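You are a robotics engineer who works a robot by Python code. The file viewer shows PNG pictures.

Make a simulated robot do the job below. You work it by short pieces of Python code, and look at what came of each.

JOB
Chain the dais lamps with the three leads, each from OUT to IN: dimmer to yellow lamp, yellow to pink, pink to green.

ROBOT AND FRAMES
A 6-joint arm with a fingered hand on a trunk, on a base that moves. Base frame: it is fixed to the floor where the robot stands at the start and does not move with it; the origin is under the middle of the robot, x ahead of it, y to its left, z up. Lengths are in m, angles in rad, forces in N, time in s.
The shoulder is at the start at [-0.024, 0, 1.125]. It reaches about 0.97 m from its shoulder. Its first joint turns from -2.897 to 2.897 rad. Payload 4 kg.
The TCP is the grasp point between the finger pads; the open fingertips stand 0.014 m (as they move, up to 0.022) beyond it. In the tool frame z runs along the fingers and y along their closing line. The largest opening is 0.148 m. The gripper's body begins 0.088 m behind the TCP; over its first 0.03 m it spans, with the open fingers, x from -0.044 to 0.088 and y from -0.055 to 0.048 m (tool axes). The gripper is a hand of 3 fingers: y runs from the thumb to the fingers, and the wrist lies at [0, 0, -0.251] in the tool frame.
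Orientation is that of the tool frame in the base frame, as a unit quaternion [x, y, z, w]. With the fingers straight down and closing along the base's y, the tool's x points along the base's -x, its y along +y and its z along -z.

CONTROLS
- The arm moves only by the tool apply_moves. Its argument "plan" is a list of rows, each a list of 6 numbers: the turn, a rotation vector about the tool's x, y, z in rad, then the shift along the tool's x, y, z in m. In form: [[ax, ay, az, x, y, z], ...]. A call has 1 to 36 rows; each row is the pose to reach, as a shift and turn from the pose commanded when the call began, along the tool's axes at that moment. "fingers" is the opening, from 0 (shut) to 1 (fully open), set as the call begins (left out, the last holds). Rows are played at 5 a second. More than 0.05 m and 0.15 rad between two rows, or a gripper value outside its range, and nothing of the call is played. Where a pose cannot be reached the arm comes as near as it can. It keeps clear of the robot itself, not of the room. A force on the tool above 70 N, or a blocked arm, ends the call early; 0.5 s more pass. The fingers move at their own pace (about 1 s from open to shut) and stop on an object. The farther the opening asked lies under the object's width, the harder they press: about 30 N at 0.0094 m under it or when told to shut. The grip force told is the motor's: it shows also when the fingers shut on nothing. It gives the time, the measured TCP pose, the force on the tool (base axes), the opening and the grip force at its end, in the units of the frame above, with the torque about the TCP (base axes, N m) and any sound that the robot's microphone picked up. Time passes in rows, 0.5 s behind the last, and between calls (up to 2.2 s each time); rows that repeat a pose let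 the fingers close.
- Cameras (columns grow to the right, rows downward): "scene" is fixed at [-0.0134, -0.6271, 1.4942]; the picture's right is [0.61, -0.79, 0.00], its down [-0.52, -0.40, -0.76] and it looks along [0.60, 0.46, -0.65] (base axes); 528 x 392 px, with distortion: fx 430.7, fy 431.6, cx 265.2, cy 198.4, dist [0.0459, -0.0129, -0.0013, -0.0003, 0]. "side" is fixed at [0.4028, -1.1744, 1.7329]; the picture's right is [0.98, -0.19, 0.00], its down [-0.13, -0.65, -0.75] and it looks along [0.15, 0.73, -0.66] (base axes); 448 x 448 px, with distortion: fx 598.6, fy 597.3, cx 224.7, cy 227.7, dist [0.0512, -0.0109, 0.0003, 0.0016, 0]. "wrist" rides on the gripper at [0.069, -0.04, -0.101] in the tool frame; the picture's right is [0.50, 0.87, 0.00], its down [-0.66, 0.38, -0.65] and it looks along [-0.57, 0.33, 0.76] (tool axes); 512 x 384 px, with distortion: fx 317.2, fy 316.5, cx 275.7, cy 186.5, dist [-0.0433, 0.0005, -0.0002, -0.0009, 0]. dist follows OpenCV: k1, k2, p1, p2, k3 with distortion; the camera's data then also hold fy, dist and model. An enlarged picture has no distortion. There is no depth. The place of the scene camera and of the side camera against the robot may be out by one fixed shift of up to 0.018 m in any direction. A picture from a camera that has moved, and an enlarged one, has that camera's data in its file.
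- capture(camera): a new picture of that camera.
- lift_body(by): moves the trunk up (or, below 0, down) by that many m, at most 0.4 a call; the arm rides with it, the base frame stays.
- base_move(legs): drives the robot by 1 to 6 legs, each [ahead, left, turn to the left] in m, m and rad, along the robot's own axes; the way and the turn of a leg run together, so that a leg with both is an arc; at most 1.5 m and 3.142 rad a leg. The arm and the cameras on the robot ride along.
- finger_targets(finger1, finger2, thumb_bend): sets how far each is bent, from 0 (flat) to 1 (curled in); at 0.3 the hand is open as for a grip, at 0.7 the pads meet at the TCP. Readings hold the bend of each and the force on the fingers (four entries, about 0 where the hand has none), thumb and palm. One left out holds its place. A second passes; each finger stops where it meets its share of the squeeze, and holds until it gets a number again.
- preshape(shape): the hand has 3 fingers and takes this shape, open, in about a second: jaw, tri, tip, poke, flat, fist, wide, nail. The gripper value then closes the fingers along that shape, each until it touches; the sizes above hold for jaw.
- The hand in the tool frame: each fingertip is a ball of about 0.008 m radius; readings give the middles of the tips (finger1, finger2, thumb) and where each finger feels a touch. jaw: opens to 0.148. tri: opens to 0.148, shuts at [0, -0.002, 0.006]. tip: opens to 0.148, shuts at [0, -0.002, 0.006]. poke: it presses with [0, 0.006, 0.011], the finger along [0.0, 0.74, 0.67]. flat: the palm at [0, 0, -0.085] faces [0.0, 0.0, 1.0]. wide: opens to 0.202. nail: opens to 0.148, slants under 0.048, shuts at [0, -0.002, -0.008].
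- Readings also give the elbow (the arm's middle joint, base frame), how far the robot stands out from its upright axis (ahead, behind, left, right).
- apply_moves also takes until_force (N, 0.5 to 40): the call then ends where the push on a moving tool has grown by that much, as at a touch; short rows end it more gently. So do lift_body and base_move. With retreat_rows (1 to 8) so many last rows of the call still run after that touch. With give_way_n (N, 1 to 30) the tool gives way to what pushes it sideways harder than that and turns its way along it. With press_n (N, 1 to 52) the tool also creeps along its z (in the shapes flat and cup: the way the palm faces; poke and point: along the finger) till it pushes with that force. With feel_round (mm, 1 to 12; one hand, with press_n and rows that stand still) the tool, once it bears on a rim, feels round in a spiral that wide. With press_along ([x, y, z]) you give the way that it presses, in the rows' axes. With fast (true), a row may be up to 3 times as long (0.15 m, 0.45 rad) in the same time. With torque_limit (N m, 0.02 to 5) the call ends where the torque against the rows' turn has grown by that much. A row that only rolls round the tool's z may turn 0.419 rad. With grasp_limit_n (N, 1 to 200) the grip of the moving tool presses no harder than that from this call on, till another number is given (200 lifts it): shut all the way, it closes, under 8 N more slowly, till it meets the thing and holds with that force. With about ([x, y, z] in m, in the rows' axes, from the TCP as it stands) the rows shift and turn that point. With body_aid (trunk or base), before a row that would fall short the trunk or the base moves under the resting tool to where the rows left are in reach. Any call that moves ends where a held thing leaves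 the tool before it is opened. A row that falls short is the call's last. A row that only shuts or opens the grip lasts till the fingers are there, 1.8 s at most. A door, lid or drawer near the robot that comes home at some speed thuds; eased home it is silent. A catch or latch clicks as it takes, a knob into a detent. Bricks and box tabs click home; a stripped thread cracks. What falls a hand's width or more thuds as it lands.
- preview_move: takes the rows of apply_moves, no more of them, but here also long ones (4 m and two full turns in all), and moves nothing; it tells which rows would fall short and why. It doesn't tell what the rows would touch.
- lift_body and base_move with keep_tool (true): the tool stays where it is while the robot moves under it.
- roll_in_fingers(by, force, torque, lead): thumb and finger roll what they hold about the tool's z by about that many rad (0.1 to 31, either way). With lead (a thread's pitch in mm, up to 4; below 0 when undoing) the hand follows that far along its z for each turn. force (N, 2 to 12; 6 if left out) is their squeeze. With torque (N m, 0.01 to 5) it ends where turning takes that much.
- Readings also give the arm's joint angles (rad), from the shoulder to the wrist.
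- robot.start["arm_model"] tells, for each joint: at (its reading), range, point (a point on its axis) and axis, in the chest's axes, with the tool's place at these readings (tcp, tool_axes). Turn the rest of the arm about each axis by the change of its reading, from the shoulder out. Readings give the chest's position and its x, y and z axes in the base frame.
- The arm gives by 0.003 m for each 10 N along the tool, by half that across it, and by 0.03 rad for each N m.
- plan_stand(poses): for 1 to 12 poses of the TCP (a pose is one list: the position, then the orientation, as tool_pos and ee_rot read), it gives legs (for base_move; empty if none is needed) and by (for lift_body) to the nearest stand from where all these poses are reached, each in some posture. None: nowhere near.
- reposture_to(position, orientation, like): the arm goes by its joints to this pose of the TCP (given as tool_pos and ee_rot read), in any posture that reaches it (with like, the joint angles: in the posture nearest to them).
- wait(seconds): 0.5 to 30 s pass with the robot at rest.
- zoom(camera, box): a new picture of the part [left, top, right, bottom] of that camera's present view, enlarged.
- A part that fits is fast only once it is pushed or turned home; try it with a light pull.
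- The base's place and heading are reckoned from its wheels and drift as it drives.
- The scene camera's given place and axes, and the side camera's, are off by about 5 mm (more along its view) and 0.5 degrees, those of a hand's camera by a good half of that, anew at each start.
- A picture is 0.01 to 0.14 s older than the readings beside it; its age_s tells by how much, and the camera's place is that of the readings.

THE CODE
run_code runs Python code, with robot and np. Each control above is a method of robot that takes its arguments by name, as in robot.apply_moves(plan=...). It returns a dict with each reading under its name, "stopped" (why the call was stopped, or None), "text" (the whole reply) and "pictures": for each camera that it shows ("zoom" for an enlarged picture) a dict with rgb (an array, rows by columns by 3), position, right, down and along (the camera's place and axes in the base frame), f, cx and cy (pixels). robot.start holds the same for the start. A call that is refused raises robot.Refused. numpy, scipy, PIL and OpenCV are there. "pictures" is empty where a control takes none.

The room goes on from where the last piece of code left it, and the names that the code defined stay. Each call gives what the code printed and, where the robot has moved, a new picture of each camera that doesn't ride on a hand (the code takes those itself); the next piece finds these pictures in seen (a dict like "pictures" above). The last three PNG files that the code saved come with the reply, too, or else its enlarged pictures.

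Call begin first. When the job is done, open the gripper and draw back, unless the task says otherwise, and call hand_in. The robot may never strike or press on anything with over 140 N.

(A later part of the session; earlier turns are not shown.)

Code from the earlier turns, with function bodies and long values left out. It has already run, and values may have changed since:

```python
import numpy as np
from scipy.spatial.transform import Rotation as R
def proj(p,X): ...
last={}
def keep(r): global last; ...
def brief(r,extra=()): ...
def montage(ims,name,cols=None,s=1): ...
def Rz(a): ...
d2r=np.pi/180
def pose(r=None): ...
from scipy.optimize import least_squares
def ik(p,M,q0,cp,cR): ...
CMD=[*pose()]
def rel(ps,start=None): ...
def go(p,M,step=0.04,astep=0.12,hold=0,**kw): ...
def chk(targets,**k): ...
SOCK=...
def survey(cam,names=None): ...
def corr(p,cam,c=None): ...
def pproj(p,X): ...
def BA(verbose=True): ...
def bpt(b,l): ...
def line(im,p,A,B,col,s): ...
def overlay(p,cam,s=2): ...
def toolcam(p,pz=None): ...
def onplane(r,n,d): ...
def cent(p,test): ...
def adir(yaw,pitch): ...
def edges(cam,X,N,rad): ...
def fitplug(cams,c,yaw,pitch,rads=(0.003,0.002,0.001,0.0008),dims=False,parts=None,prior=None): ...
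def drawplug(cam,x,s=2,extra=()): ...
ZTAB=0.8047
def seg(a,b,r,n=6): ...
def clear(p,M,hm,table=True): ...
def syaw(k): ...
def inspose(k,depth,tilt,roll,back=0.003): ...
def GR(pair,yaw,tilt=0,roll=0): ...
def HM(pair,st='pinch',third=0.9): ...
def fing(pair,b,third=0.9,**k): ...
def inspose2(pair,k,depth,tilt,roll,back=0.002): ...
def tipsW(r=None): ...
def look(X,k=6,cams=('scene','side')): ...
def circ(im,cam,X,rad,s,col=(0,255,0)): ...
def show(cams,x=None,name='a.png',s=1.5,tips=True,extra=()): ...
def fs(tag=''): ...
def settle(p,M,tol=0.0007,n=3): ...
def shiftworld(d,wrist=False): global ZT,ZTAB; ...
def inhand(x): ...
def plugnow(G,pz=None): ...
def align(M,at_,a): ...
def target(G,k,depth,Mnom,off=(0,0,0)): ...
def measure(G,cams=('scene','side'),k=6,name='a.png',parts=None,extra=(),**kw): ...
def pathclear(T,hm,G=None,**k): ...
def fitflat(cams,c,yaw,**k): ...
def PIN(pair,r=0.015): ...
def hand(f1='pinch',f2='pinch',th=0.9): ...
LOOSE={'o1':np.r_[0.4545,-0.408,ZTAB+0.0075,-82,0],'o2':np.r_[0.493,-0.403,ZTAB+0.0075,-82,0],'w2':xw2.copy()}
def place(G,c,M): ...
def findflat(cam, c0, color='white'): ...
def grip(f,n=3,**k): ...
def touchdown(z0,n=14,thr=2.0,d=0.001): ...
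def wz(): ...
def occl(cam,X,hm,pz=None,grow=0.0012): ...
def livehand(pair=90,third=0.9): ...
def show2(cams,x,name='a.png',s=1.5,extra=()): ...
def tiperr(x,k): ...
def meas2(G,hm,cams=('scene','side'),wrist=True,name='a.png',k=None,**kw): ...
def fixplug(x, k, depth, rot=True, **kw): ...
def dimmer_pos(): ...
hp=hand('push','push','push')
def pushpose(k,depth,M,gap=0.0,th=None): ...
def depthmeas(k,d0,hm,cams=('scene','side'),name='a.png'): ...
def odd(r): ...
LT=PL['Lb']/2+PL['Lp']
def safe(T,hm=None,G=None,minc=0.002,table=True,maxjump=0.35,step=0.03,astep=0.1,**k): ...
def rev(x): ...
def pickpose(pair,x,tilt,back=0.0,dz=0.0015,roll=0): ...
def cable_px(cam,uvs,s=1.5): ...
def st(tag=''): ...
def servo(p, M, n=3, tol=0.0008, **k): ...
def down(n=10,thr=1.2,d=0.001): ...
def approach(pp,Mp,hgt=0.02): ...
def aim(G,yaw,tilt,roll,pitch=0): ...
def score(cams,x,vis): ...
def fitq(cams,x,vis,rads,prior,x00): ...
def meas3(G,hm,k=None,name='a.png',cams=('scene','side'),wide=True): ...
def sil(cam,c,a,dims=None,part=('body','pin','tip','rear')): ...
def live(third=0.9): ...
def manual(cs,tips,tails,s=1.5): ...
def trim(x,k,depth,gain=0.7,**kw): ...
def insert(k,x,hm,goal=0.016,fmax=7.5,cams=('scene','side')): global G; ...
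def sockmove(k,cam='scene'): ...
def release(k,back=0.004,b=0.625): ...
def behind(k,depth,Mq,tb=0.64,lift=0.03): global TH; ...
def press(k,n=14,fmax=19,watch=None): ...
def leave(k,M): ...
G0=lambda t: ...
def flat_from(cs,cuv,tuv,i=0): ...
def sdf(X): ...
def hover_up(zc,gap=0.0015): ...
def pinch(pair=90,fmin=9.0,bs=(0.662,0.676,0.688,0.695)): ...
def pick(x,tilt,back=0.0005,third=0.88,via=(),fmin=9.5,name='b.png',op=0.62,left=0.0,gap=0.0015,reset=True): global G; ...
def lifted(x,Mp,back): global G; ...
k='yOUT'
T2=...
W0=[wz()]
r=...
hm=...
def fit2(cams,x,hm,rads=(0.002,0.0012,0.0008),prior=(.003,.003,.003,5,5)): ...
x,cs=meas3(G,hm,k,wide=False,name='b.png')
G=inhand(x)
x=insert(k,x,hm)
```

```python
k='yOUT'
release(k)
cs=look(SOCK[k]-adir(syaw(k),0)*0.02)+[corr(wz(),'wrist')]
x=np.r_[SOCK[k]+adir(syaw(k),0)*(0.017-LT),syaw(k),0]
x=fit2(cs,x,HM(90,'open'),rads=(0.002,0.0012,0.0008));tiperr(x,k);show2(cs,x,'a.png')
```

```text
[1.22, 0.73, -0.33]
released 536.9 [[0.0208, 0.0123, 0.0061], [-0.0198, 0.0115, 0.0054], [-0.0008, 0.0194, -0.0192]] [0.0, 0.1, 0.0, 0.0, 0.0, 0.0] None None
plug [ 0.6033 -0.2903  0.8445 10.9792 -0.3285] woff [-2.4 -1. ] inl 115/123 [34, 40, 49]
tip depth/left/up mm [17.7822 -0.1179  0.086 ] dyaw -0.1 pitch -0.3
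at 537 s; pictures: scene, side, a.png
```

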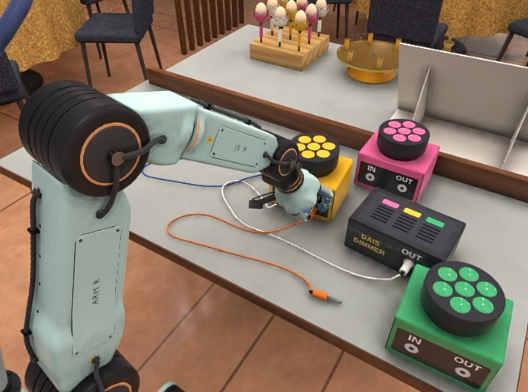

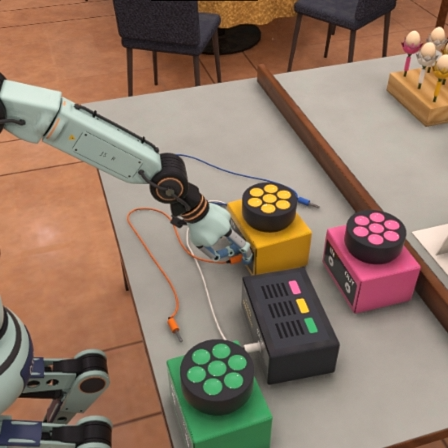

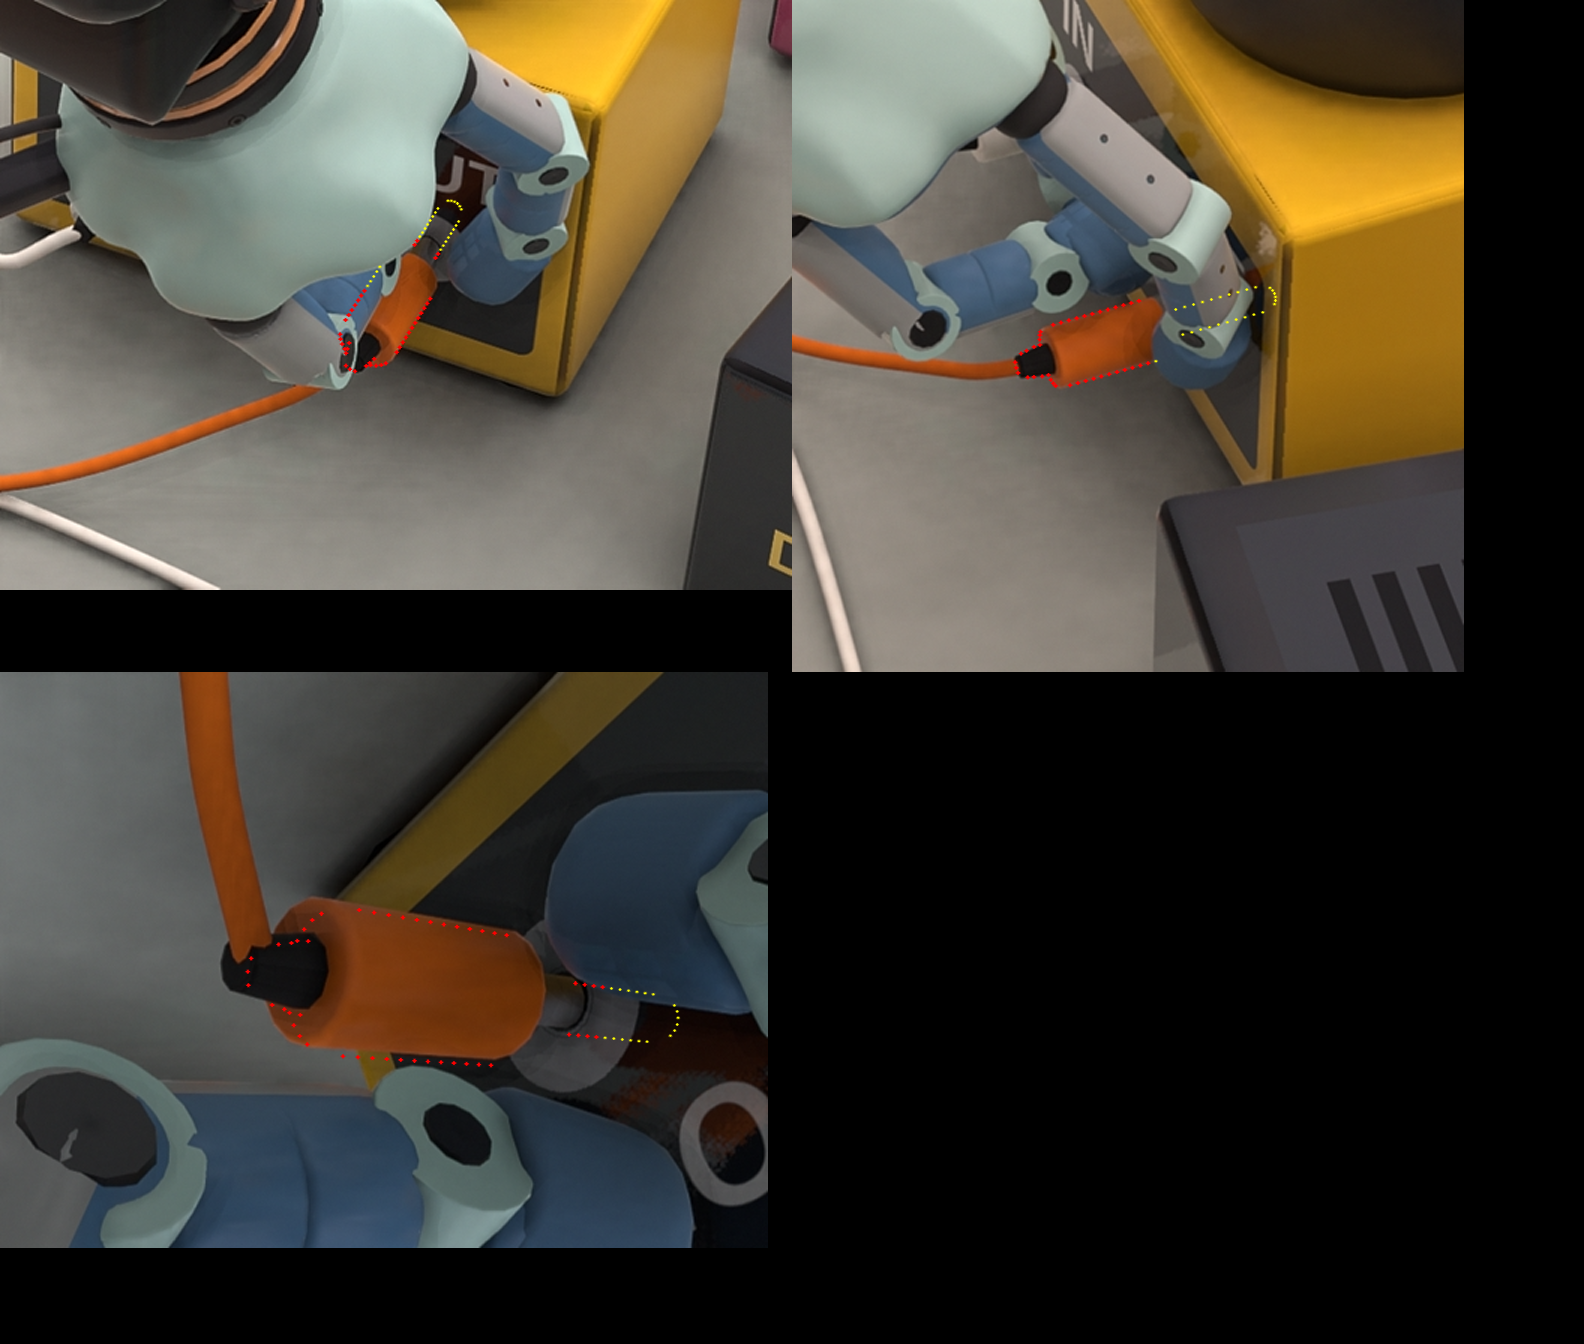

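```python
Mq=GR(90,syaw(k),30,15)
print(behind(k,0.0175,Mq))
cs=look(SOCK[k]-adir(syaw(k),0)*0.03)+[corr(wz(),'wrist')]
show(cs,None,'a.png');print(Rz(syaw(k)*d2r).T@(tipsW()[2]-SOCK[k])*1000)
```

```text
chk err 0.0000 jump 0.05 min|j6| 0.39 [ 0.01 -0.14  0.    2.05 -0.28  0.44 -0.05]
path clearance (np.float64(0.0063), 'f2d', 'y', array([ 0.599, -0.288,  0.855]))
 541.1 [0.64, 0.64, 0.64] [[0.0172, 0.0102, 0.0055], [-0.0174, 0.0097, 0.006], [-0.0004, -0.0193, 0.0065]] [0.0, 0.0, 0.0, 0.0, 0.0, 0.0] 0.0181 0.1 None
chk err 0.0000 jump 0.02 min|j6| 0.36 [ 0.03 -0.1   0.    2.08 -0.3   0.36 -0.04]
path clearance (np.float64(0.028), 'f1d', 'y', array([ 0.581, -0.29 ,  0.859]))
servo err [ 0.6234 -0.2063 -0.2084]
True
[-60.9077  -0.3496  -0.2188]
at 544 s; pictures: scene, side, a.png
```

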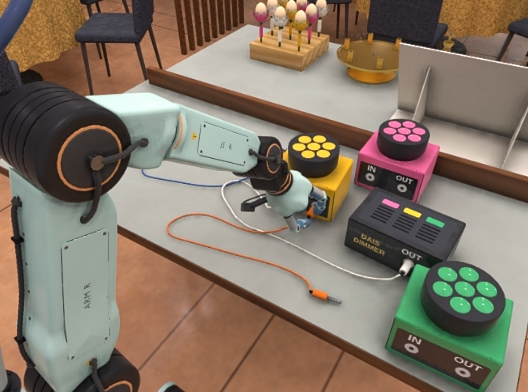

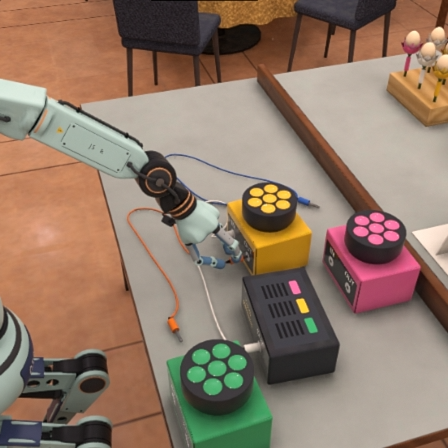

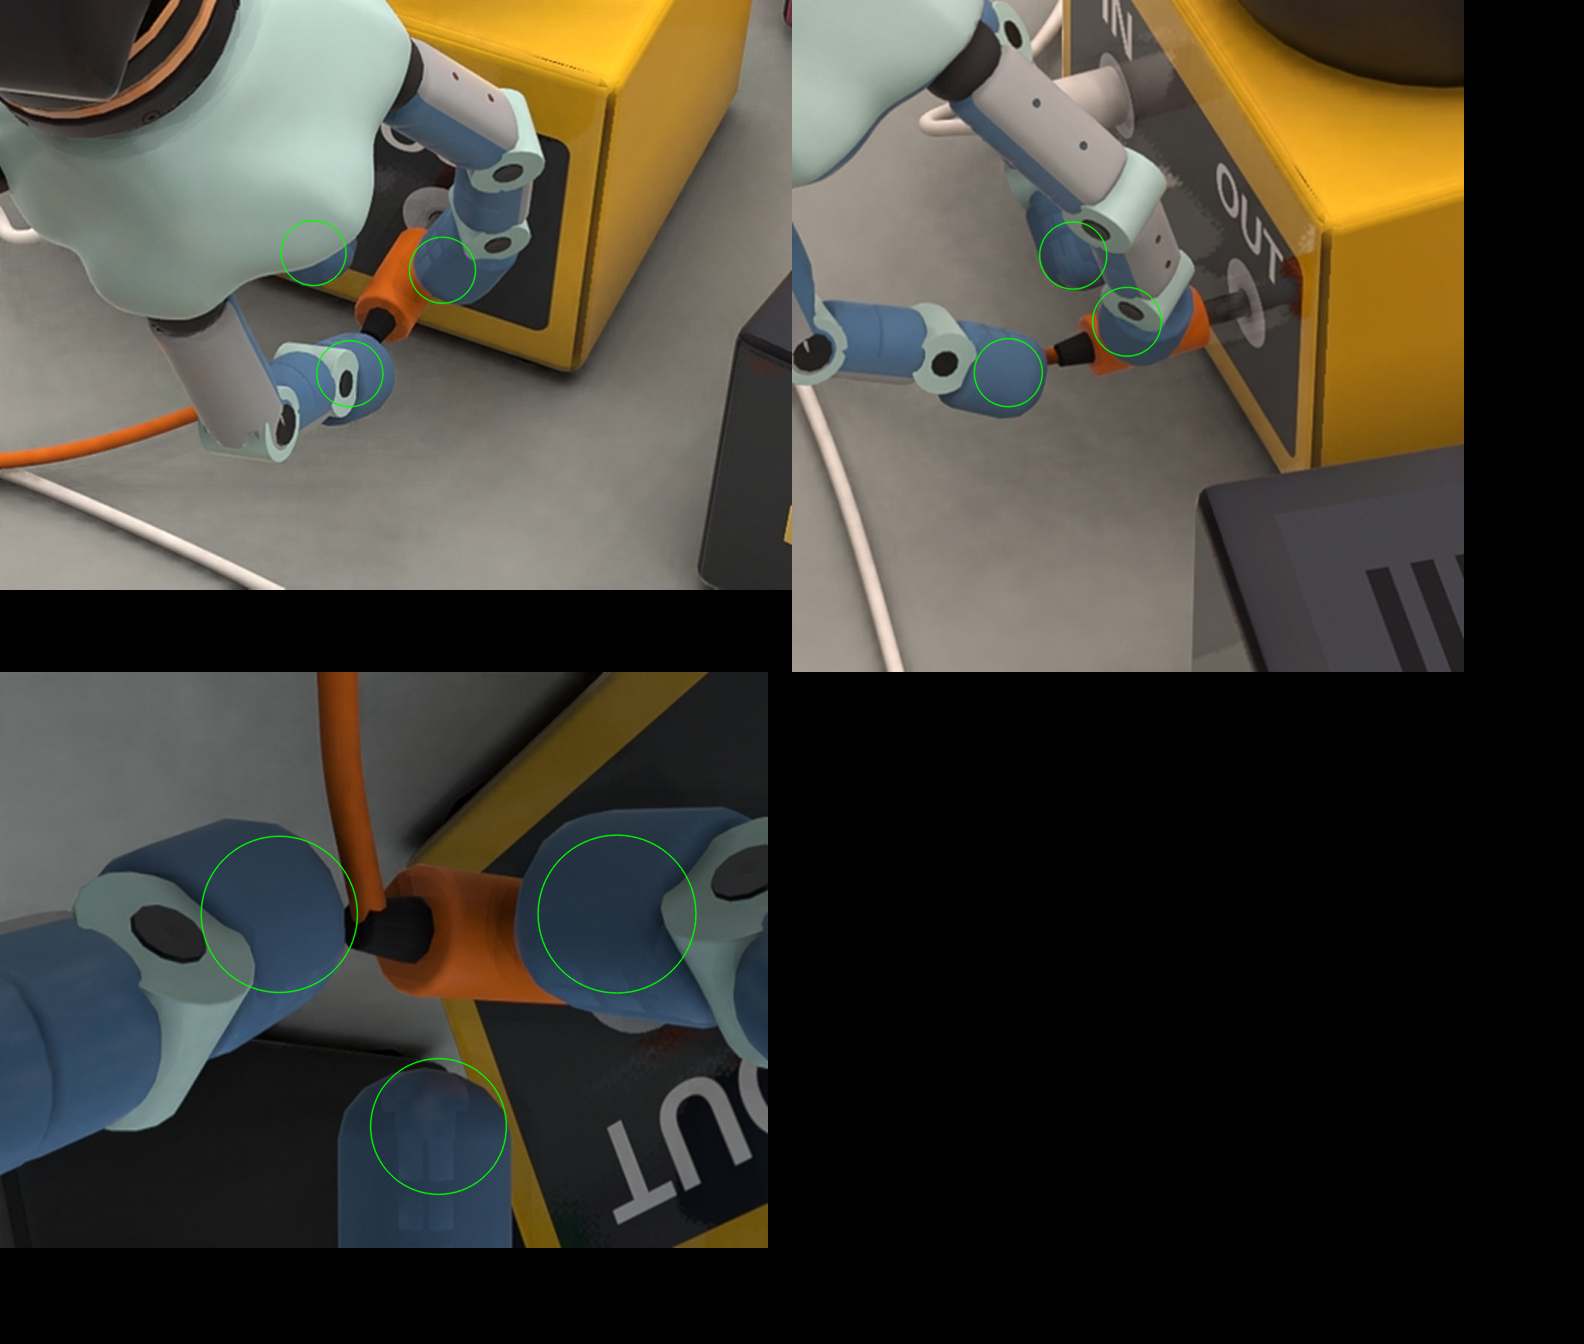

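```python
s=press(k);print('snap',s)
cs=look(SOCK[k]-adir(syaw(k),0)*0.02)+[corr(wz(),'wrist')]
show(cs,None,'a.png',tips=False)
```

```text
adv 2.2 F -0.2 [0.23, 0.11, -0.26] [0.0, 0.0, 0.0, 0.0, 0.1, 0.0] thumb [-58.7  -0.5   0.4] {} None
adv 4.8 F 1.2 [-1.17, -0.2, -0.22] [0.1, 0.1, 0.0, 0.0, 0.9, 0.0] thumb [-56.9   1.2   0.5] {} None
adv 5.3 F 5.0 [-4.9, -1.01, 0.02] [0.0, 0.1, 0.0, 0.0, 4.6, 0.0] thumb [-55.4  -0.1   0.5] {} None
adv 8.3 F 8.7 [-8.5, -1.87, -0.48] [0.0, 0.0, 0.1, 0.0, 9.2, 0.0] thumb [-52.4   0.2   0.3] {} None
adv 10.8 F 5.1 [-5.01, -1.16, 0.26] [0.1, 0.0, 0.0, 0.1, 8.2, 0.0] thumb [-47.5   0.5   3.4] {} None
adv 11.1 F 14.1 [-14.05, -1.62, 4.75] [0.0, 0.0, 0.0, 0.0, 12.4, 0.0] thumb [-47.4   1.8   4.8] {} None
adv 13.6 F 18.4 [-18.29, -2.45, 8.06] [0.0, 0.0, 0.0, 0.0, 18.1, 0.0] thumb [-46.6  -0.7   5.3] {} None
STOP/short: None miss [-0.0083  0.0001  0.0042]
time: 551.1
adv 15.4 F 20.3 [-20.21, -2.38, 7.97] [0.1, 0.0, 0.0, 0.0, 21.4, 0.0] thumb [-44.7   0.8   5.7] {} None
snap False
at 551 s; pictures: scene, side, a.png
```

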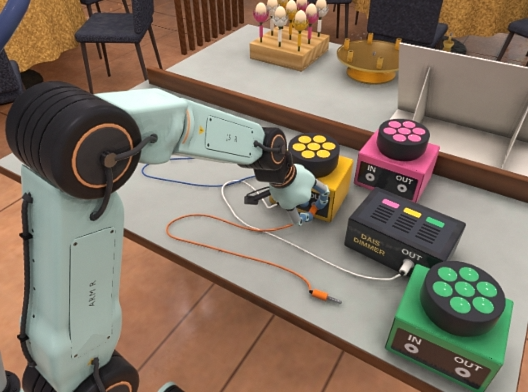

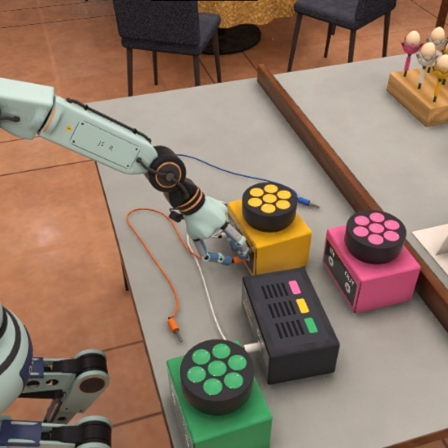

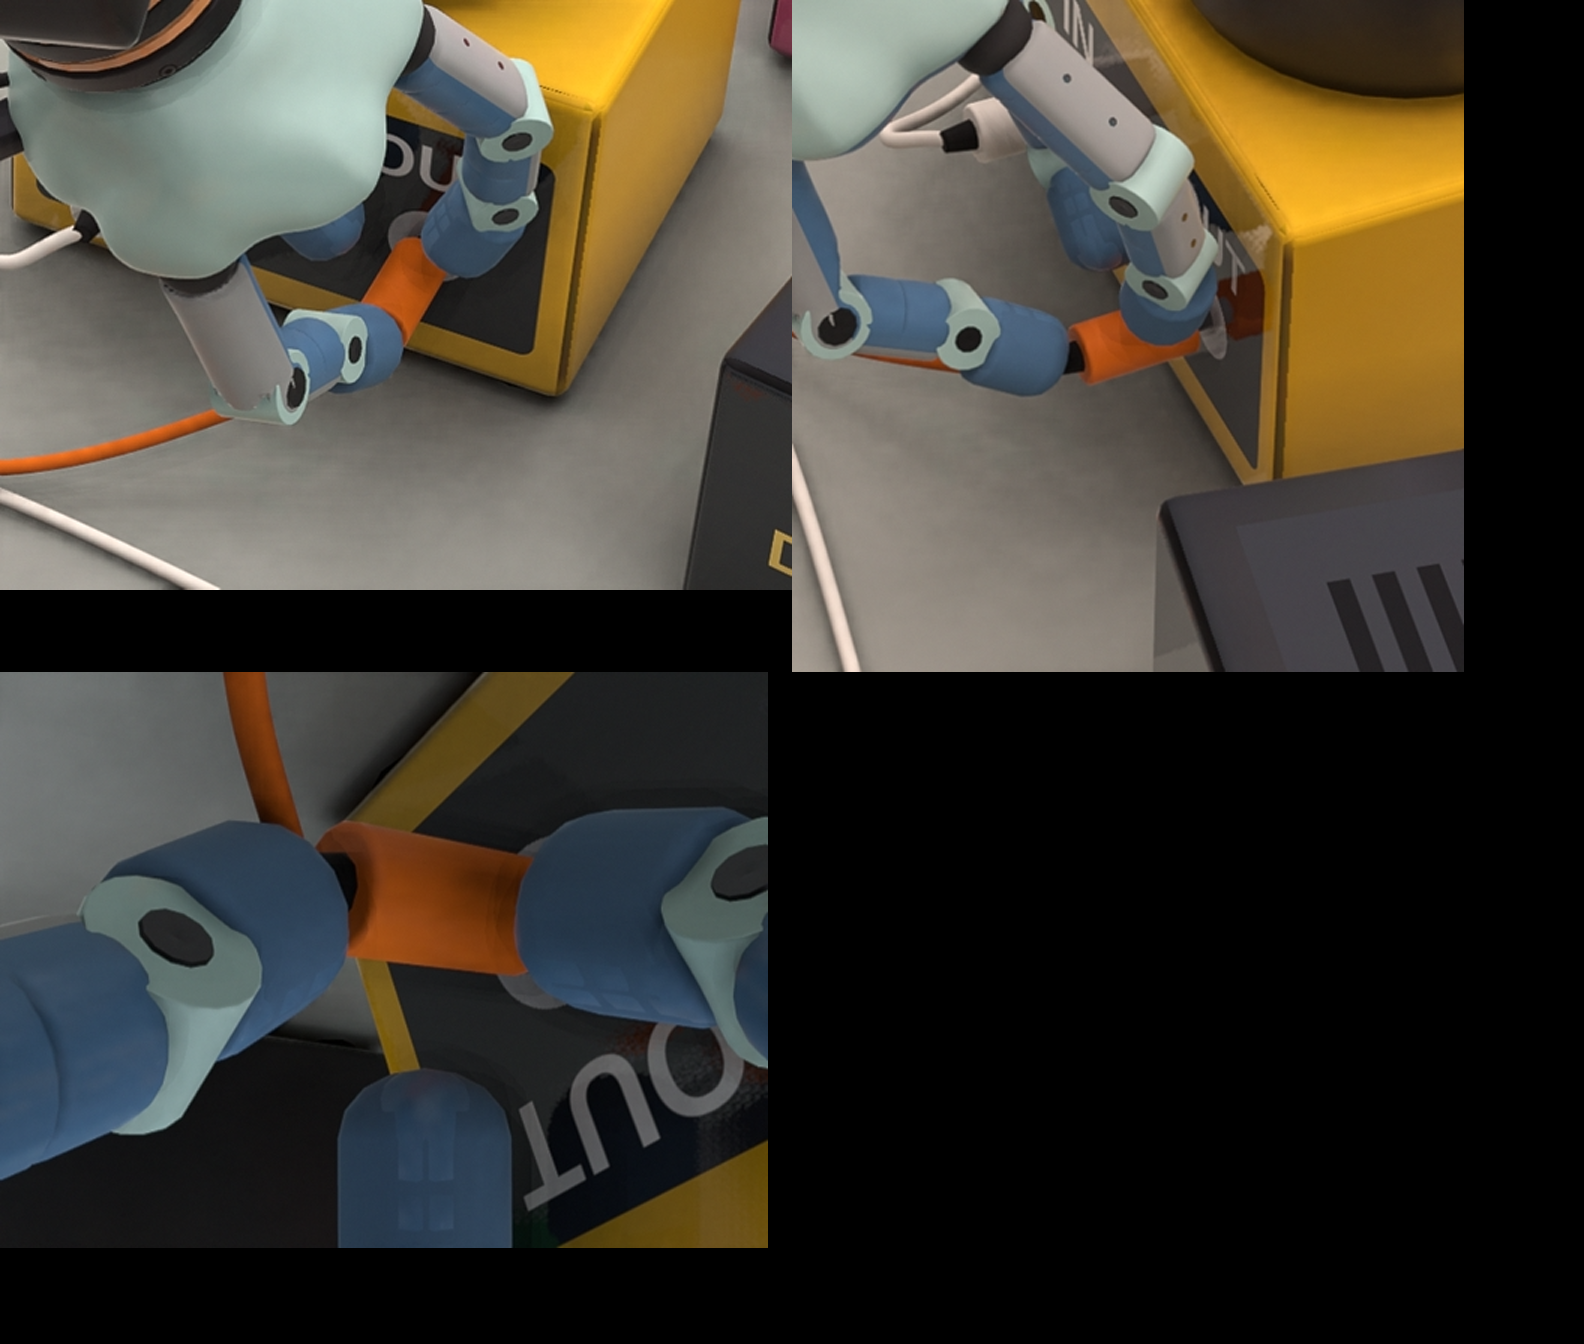

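```python
a=adir(syaw(k),0);CMD[:]=pose()
go(CMD[0]-a*0.014,CMD[1],step=0.004,hold=2,quiet=True);st();print(last['mean force'])
cs=look(SOCK[k]-a*0.02)+[corr(wz(),'wrist')]
x=np.r_[SOCK[k]+a*(0.026-LT),syaw(k),0]
x=fit2(cs,x,hp,rads=(0.003,0.002,0.0012,0.0008));tiperr(x,k);show2(cs,x,'a.png');print(Rz(syaw(k)*d2r).T@(tipsW()[2]-SOCK[k])*1000)
```

```text
STOP/short: None miss [ 0.0085  0.0025 -0.0044]
time: 552.4
 552.4 [[0.0172, 0.0102, 0.0055], [-0.0174, 0.0097, 0.006], [0.0, -0.0121, 0.0038]] [0.1, 0.1, 0.0, 0.0, 3.4, 0.0] [None, None, [0.0008, -0.0121, 0.011]] None
[-3.46, -1.6, 0.75]
plug [ 0.6106 -0.2886  0.8437 10.2607  1.7158] woff [ 1.9 -1.2] inl 68/80 [27, 31, 22]
tip depth/left/up mm [25.2239 -0.4551  0.8906] dyaw -0.8 pitch 1.7
[-45.8526   2.2765   5.7406]
at 552 s; pictures: scene, side, a.png
```

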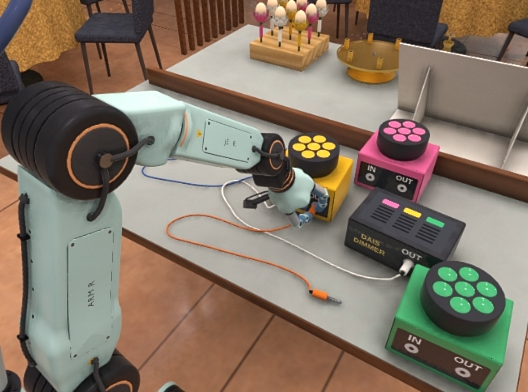

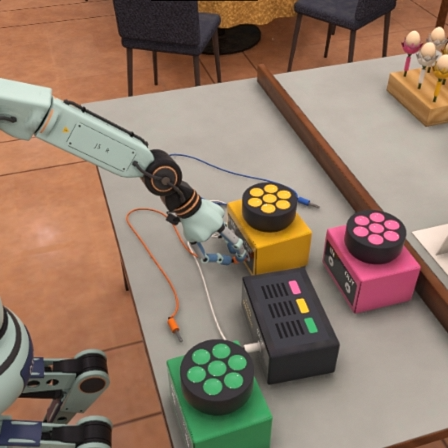

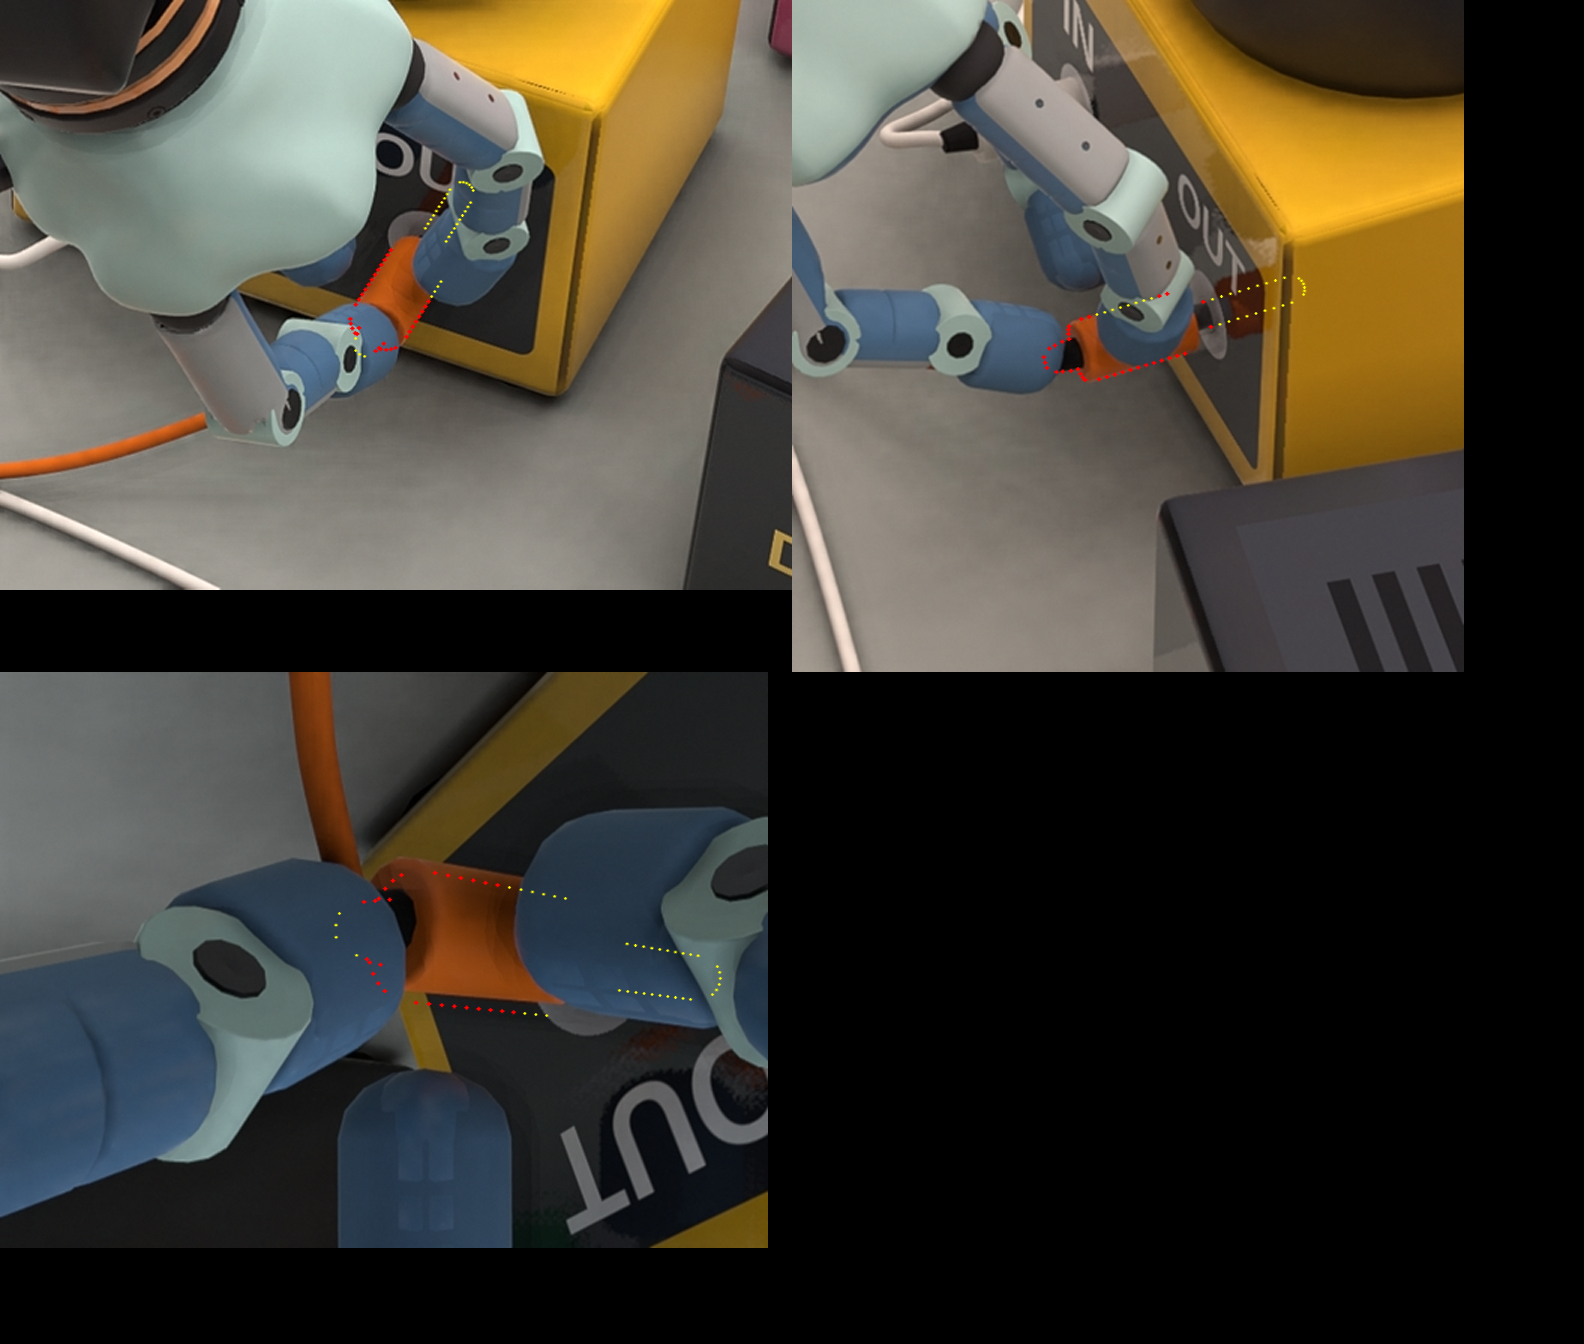

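```python
fs();CMD[:]=pose()
go(CMD[0]-a*0.016,CMD[1],step=0.004,hold=2,quiet=True);fs();print(last['mean force'])
keep(robot.finger_targets(finger1=0.64,finger2=0.64,thumb_bend=0.62));keep(robot.wait(seconds=1));fs()
keep(robot.finger_targets(thumb_bend=0.64));keep(robot.wait(seconds=1));fs()
CMD[:]=pose()
cs=look(SOCK[k]-a*0.02)+[corr(wz(),'wrist')]
x=fit2(cs,x,hp,rads=(0.003,0.002,0.0012,0.0008));tiperr(x,k);show2(cs,x,'a.png');print(Rz(syaw(k)*d2r).T@(tipsW()[2]-SOCK[k])*1000)
print(np.degrees(R.from_matrix(Mq.T@pose()[1]).as_rotvec()))
```

```text
552.4 [0.64, 0.64, 0.66] [[0.0172, 0.0102, 0.0055], [-0.0174, 0.0097, 0.006], [0.0, -0.0121, 0.0038]] [0.1, 0.1, 0.0, 0.0, 3.4, 0.0] 0.0123 1.5 None
 553.7 [0.64, 0.64, 0.67] [[0.0172, 0.0102, 0.0055], [-0.0174, 0.0097, 0.006], [0.0001, -0.0085, 0.0031]] [0.0, 0.0, 0.1, 0.0, 0.0, 0.0] 0.0108 0.1 None
[-0.17, 0.12, 0.06]
 555.6 [0.64, 0.64, 0.62] [[0.0172, 0.0102, 0.0055], [-0.0174, 0.0097, 0.006], [0.0002, -0.0225, 0.0063]] [0.0, 0.0, 0.1, 0.0, 0.0, 0.0] 0.022 0.1 None
 557.5 [0.64, 0.64, 0.64] [[0.0172, 0.0102, 0.0055], [-0.0174, 0.0097, 0.006], [0.0001, -0.0183, 0.0055]] [0.0, 0.0, 0.0, 0.0, 0.2, 0.0] 0.0183 0.0 None
plug [ 0.6102 -0.2888  0.844  10.8929  1.1317] woff [-1.6  0.8] inl 67/73 [28, 24, 21]
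tip depth/left/up mm [24.8431 -0.0397  0.7459] dyaw -0.2 pitch 1.1
[-67.5676   0.4216   1.0063]
[ 0.1856 -0.2762  0.2785]
at 558 s; pictures: scene, side, a.png
```

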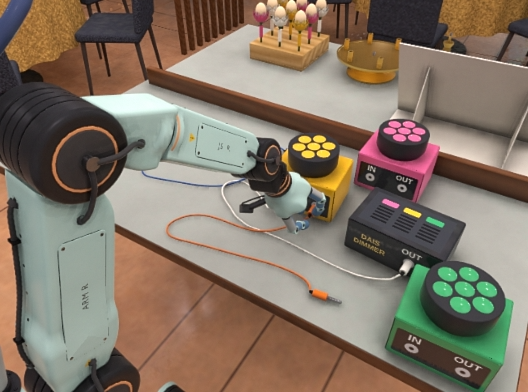

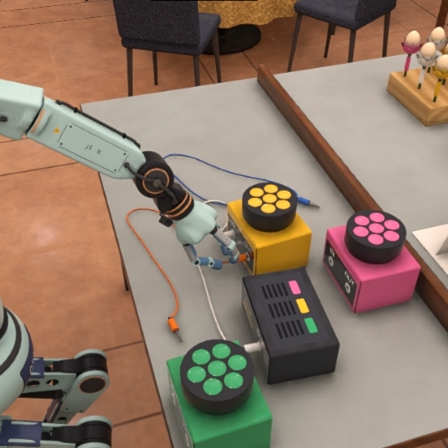

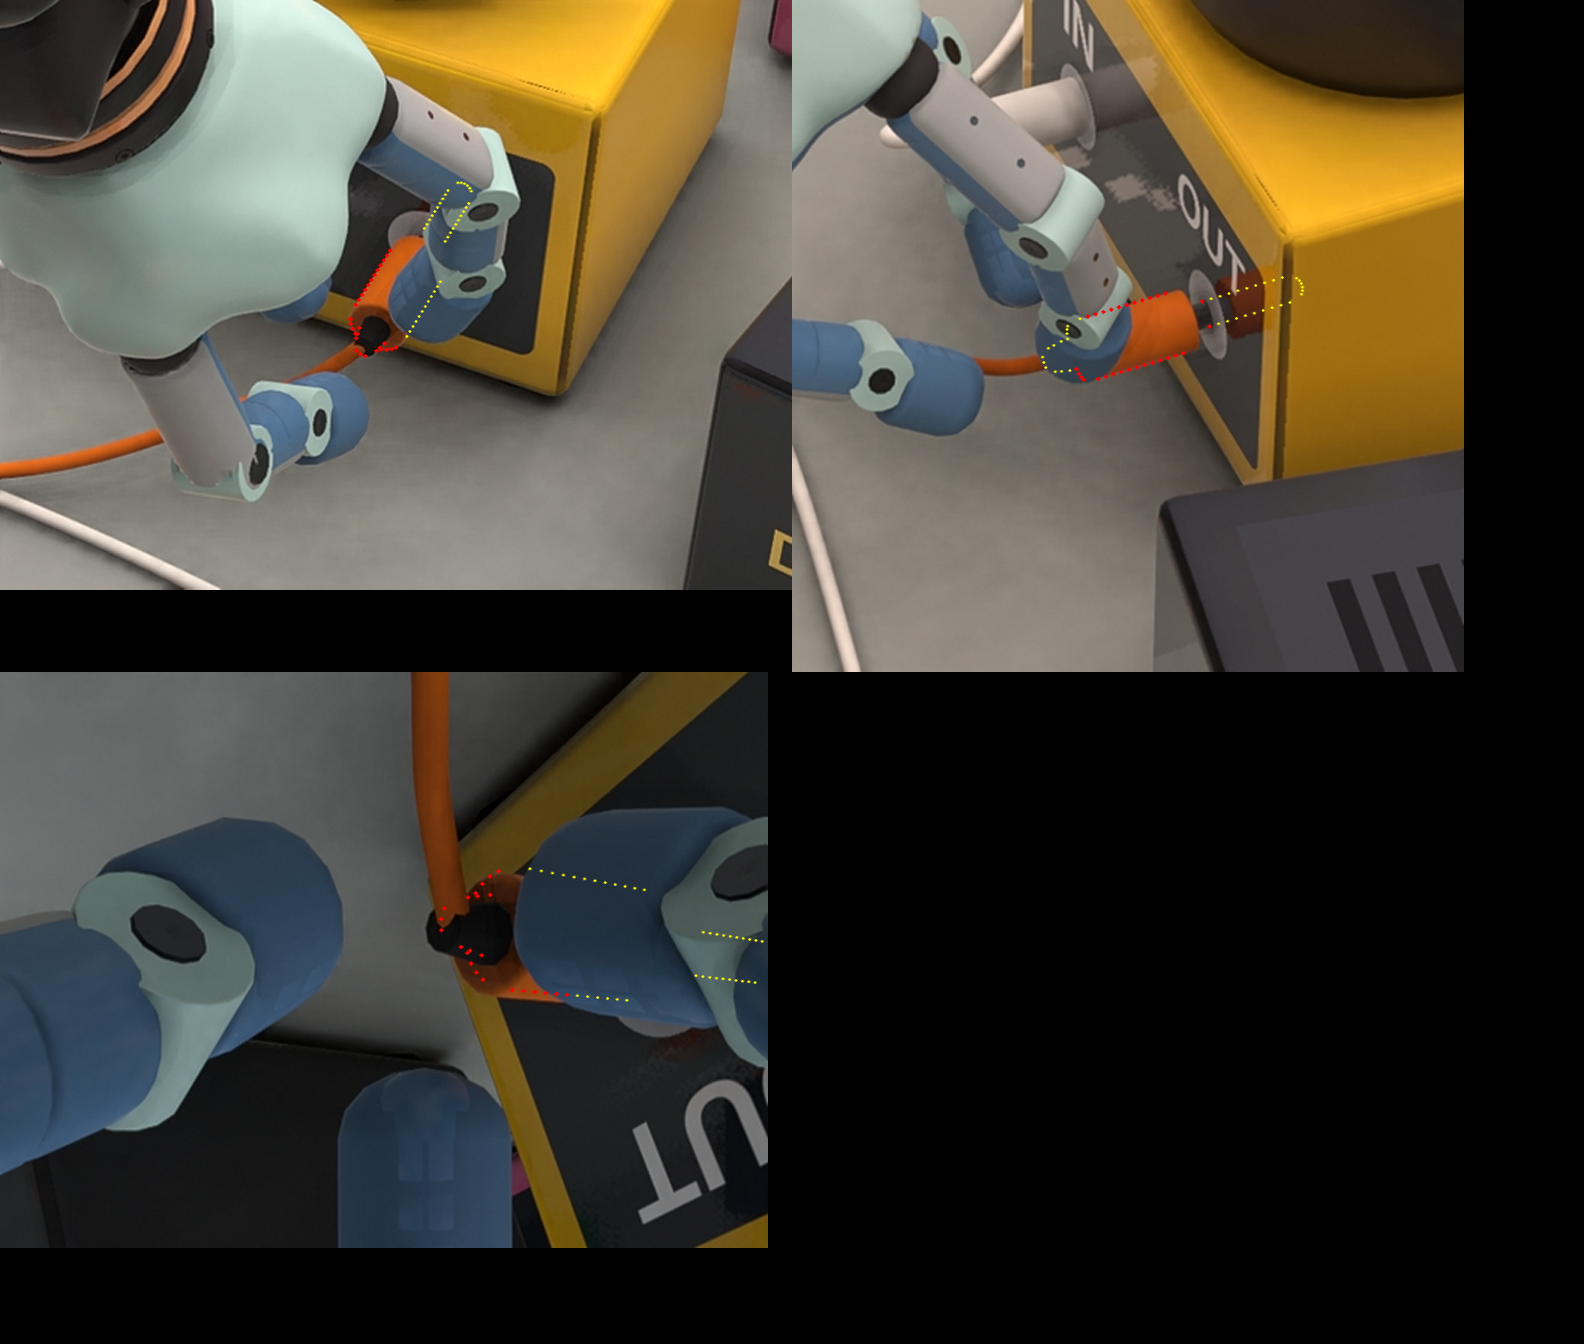

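```python
TH=np.array(last['fingertips'][2]);p_,M_=pushpose(k,0.025,Mq,0.004);p_=p_+[0,0,-0.001]
go(p_,M_,step=0.004,hold=3,until_force=4,quiet=True);servo(p_,M_,tol=0.0005)
print(Rz(syaw(k)*d2r).T@(tipsW()[2]-SOCK[k])*1000)
def press(k,n=14,fmax=21,watch=None,ds=0.003):
    a=adir(syaw(k),0);p_start=pose()[0];snap=False
    for i in range(n):
        r=go(CMD[0]+a*ds,CMD[1],step=0.003,hold=2,quiet=True);F=-np.array(r['mean force'])@a
        tp=Rz(syaw(k)*d2r).T@(tipsW()[2]-SOCK[k])
        print('adv %.1f F %.1f'%((pose()[0]-p_start)@a*1000,F),r['mean force'],r['finger forces'],'thumb',(tp*1000).round(1),odd(r),r['stopped'])
        if watch and F>8:
            d=sockmove(watch)
            if d is not None and np.linalg.norm(d)>0.003: break
        if snap or F>fmax or r['stopped']: break
        snap='snap' in str(odd(r))
        if np.hypot(tp[1],tp[2])>0.004 and not snap: print('thumb off axis');break
    return snap
# do not resync on a mere elastic miss while pushing
def play(ps,hold=0,quiet=False,tolmiss=0.008,**kw):
    ps=list(ps)+[ps[-1]]*hold
    while ps:
        n=min(len(ps),36)
        for k in range(n):
            if R.from_matrix(CMD[1].T@ps[k][1]).magnitude()>2.6: n=k;break
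        ch,ps=ps[:n],ps[n:]
        r=keep(robot.apply_moves(plan=rel(ch),**kw))
        p,M=pose();F=np.linalg.norm(r.get('mean force',r['force']))
        if r['stopped'] or np.linalg.norm(p-ch[-1][0])>tolmiss+F*0.0005:
            CMD[:]=[p,M];print('STOP/short:',r['stopped'],'miss',p-ch[-1][0]);print(r['text'].split('\n')[0]);break
        CMD[:]=[ch[-1][0].copy(),ch[-1][1].copy()]
    if not quiet: brief(r,['joint angles'])
    return r
s=press(k);print('snap',s)
cs=look(SOCK[k]-adir(syaw(k),0)*0.02)+[corr(wz(),'wrist')]
show(cs,None,'a.png',tips=False)
```

```text
servo err [-0.1009 -0.5423  0.7817]
[-52.2106  -0.5381  -0.2046]
adv 3.4 F 1.3 [-1.17, -0.68, -0.31] [0.0, 0.1, 0.1, 0.0, 0.6, 0.0] thumb [-49.4  -0.5  -1. ] {} None
adv 4.9 F 5.0 [-4.89, -1.28, 0.18] [0.0, 0.0, 0.1, 0.0, 3.2, 0.0] thumb [-48.3   0.2   0.8] {} None
adv 5.7 F 8.7 [-8.41, -2.09, 0.32] [0.0, 0.0, 0.1, 0.0, 5.0, 0.1] thumb [-48.6   0.6   1. ] {} None
adv 11.9 F 6.2 [-6.01, -1.53, 0.61] [0.0, 0.0, 0.0, 0.0, 0.2, 0.0] thumb [-45.2   1.8   3.8] {'heard': 'snap'} None
adv 14.7 F 13.6 [-13.69, -1.09, 7.79] [0.0, 0.1, 0.0, 0.0, 1.6, 0.1] thumb [-43.5  -0.3   0.6] {} None
snap True
at 567 s; pictures: scene, side, a.png
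```

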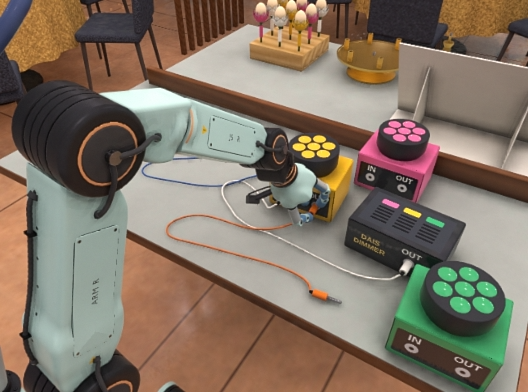

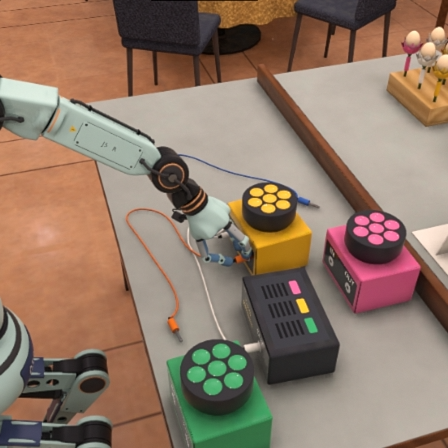

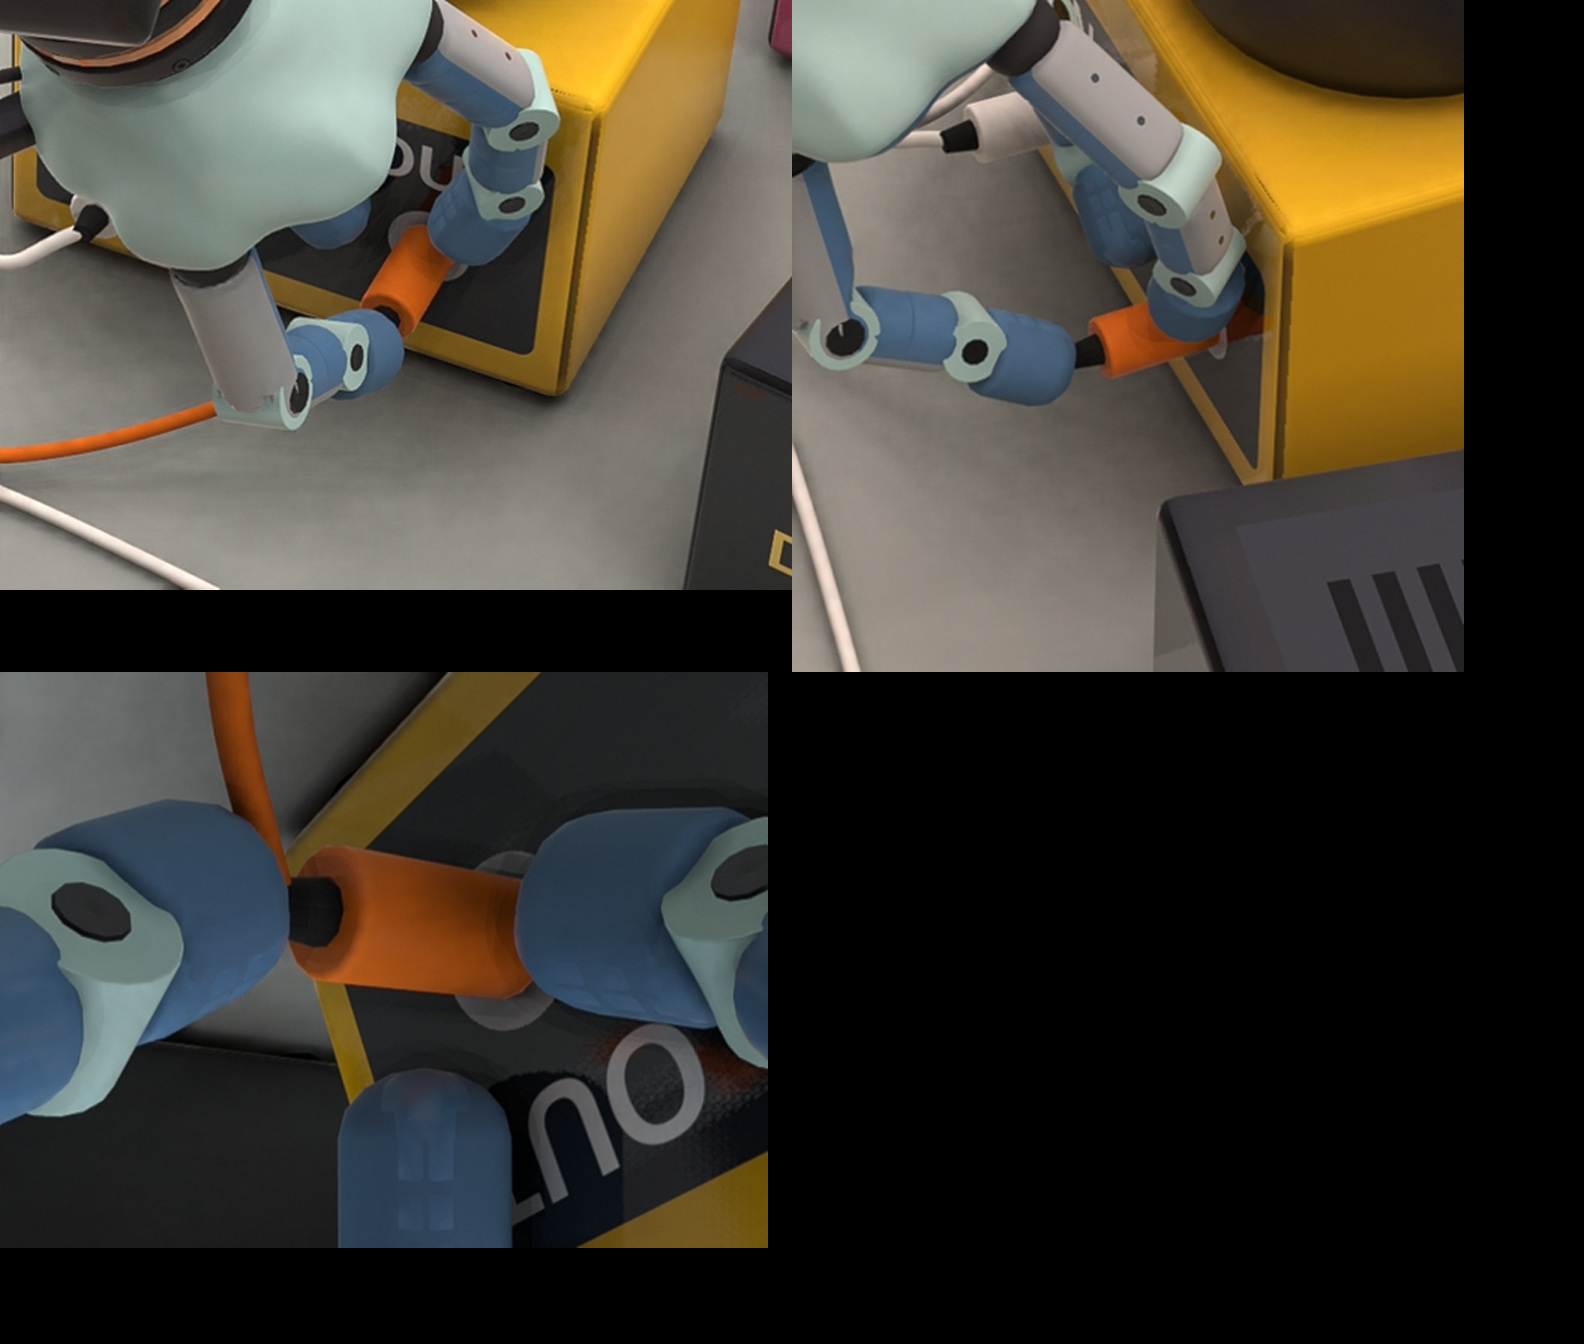

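```python
print(clear(*pose(),hp))
leave(k,Mq);fs()
LOOSE['o2']=np.r_[SOCK[k]+a*(0.03-LT),syaw(k),0]
cs=look(SOCK[k]-a*0.02)+[corr(wz(),'wrist')]
x=fit2(cs,LOOSE['o2'],hp,rads=(0.002,0.0012,0.0008));tiperr(x,k);show2(cs,x,'a.png')
```

```text
(np.float64(0.0043), 'f2d', 'y')
chk err 0.0000 jump 0.03 min|j6| 0.39 [-0.01 -0.15  0.    2.   -0.28  0.5  -0.05]
path clearance (np.float64(0.0247), 'f2d', 'y', array([ 0.584, -0.289,  0.863]))
 569.8 [0.64, 0.64, 0.64] [[0.0172, 0.0102, 0.0055], [-0.0174, 0.0097, 0.006], [0.0004, -0.0171, 0.0042]] [0.0, 0.0, 0.0, 0.0, 0.0, 0.0] 0.0163 0.1 None
plug [ 0.6158 -0.2882  0.8442 11.4744  0.8217] woff [-1.2  0.6] inl 102/106 [40, 41, 25]
tip depth/left/up mm [30.3933 -0.0353  0.7002] dyaw 0.4 pitch 0.8
at 570 s; pictures: scene, side, a.png
```

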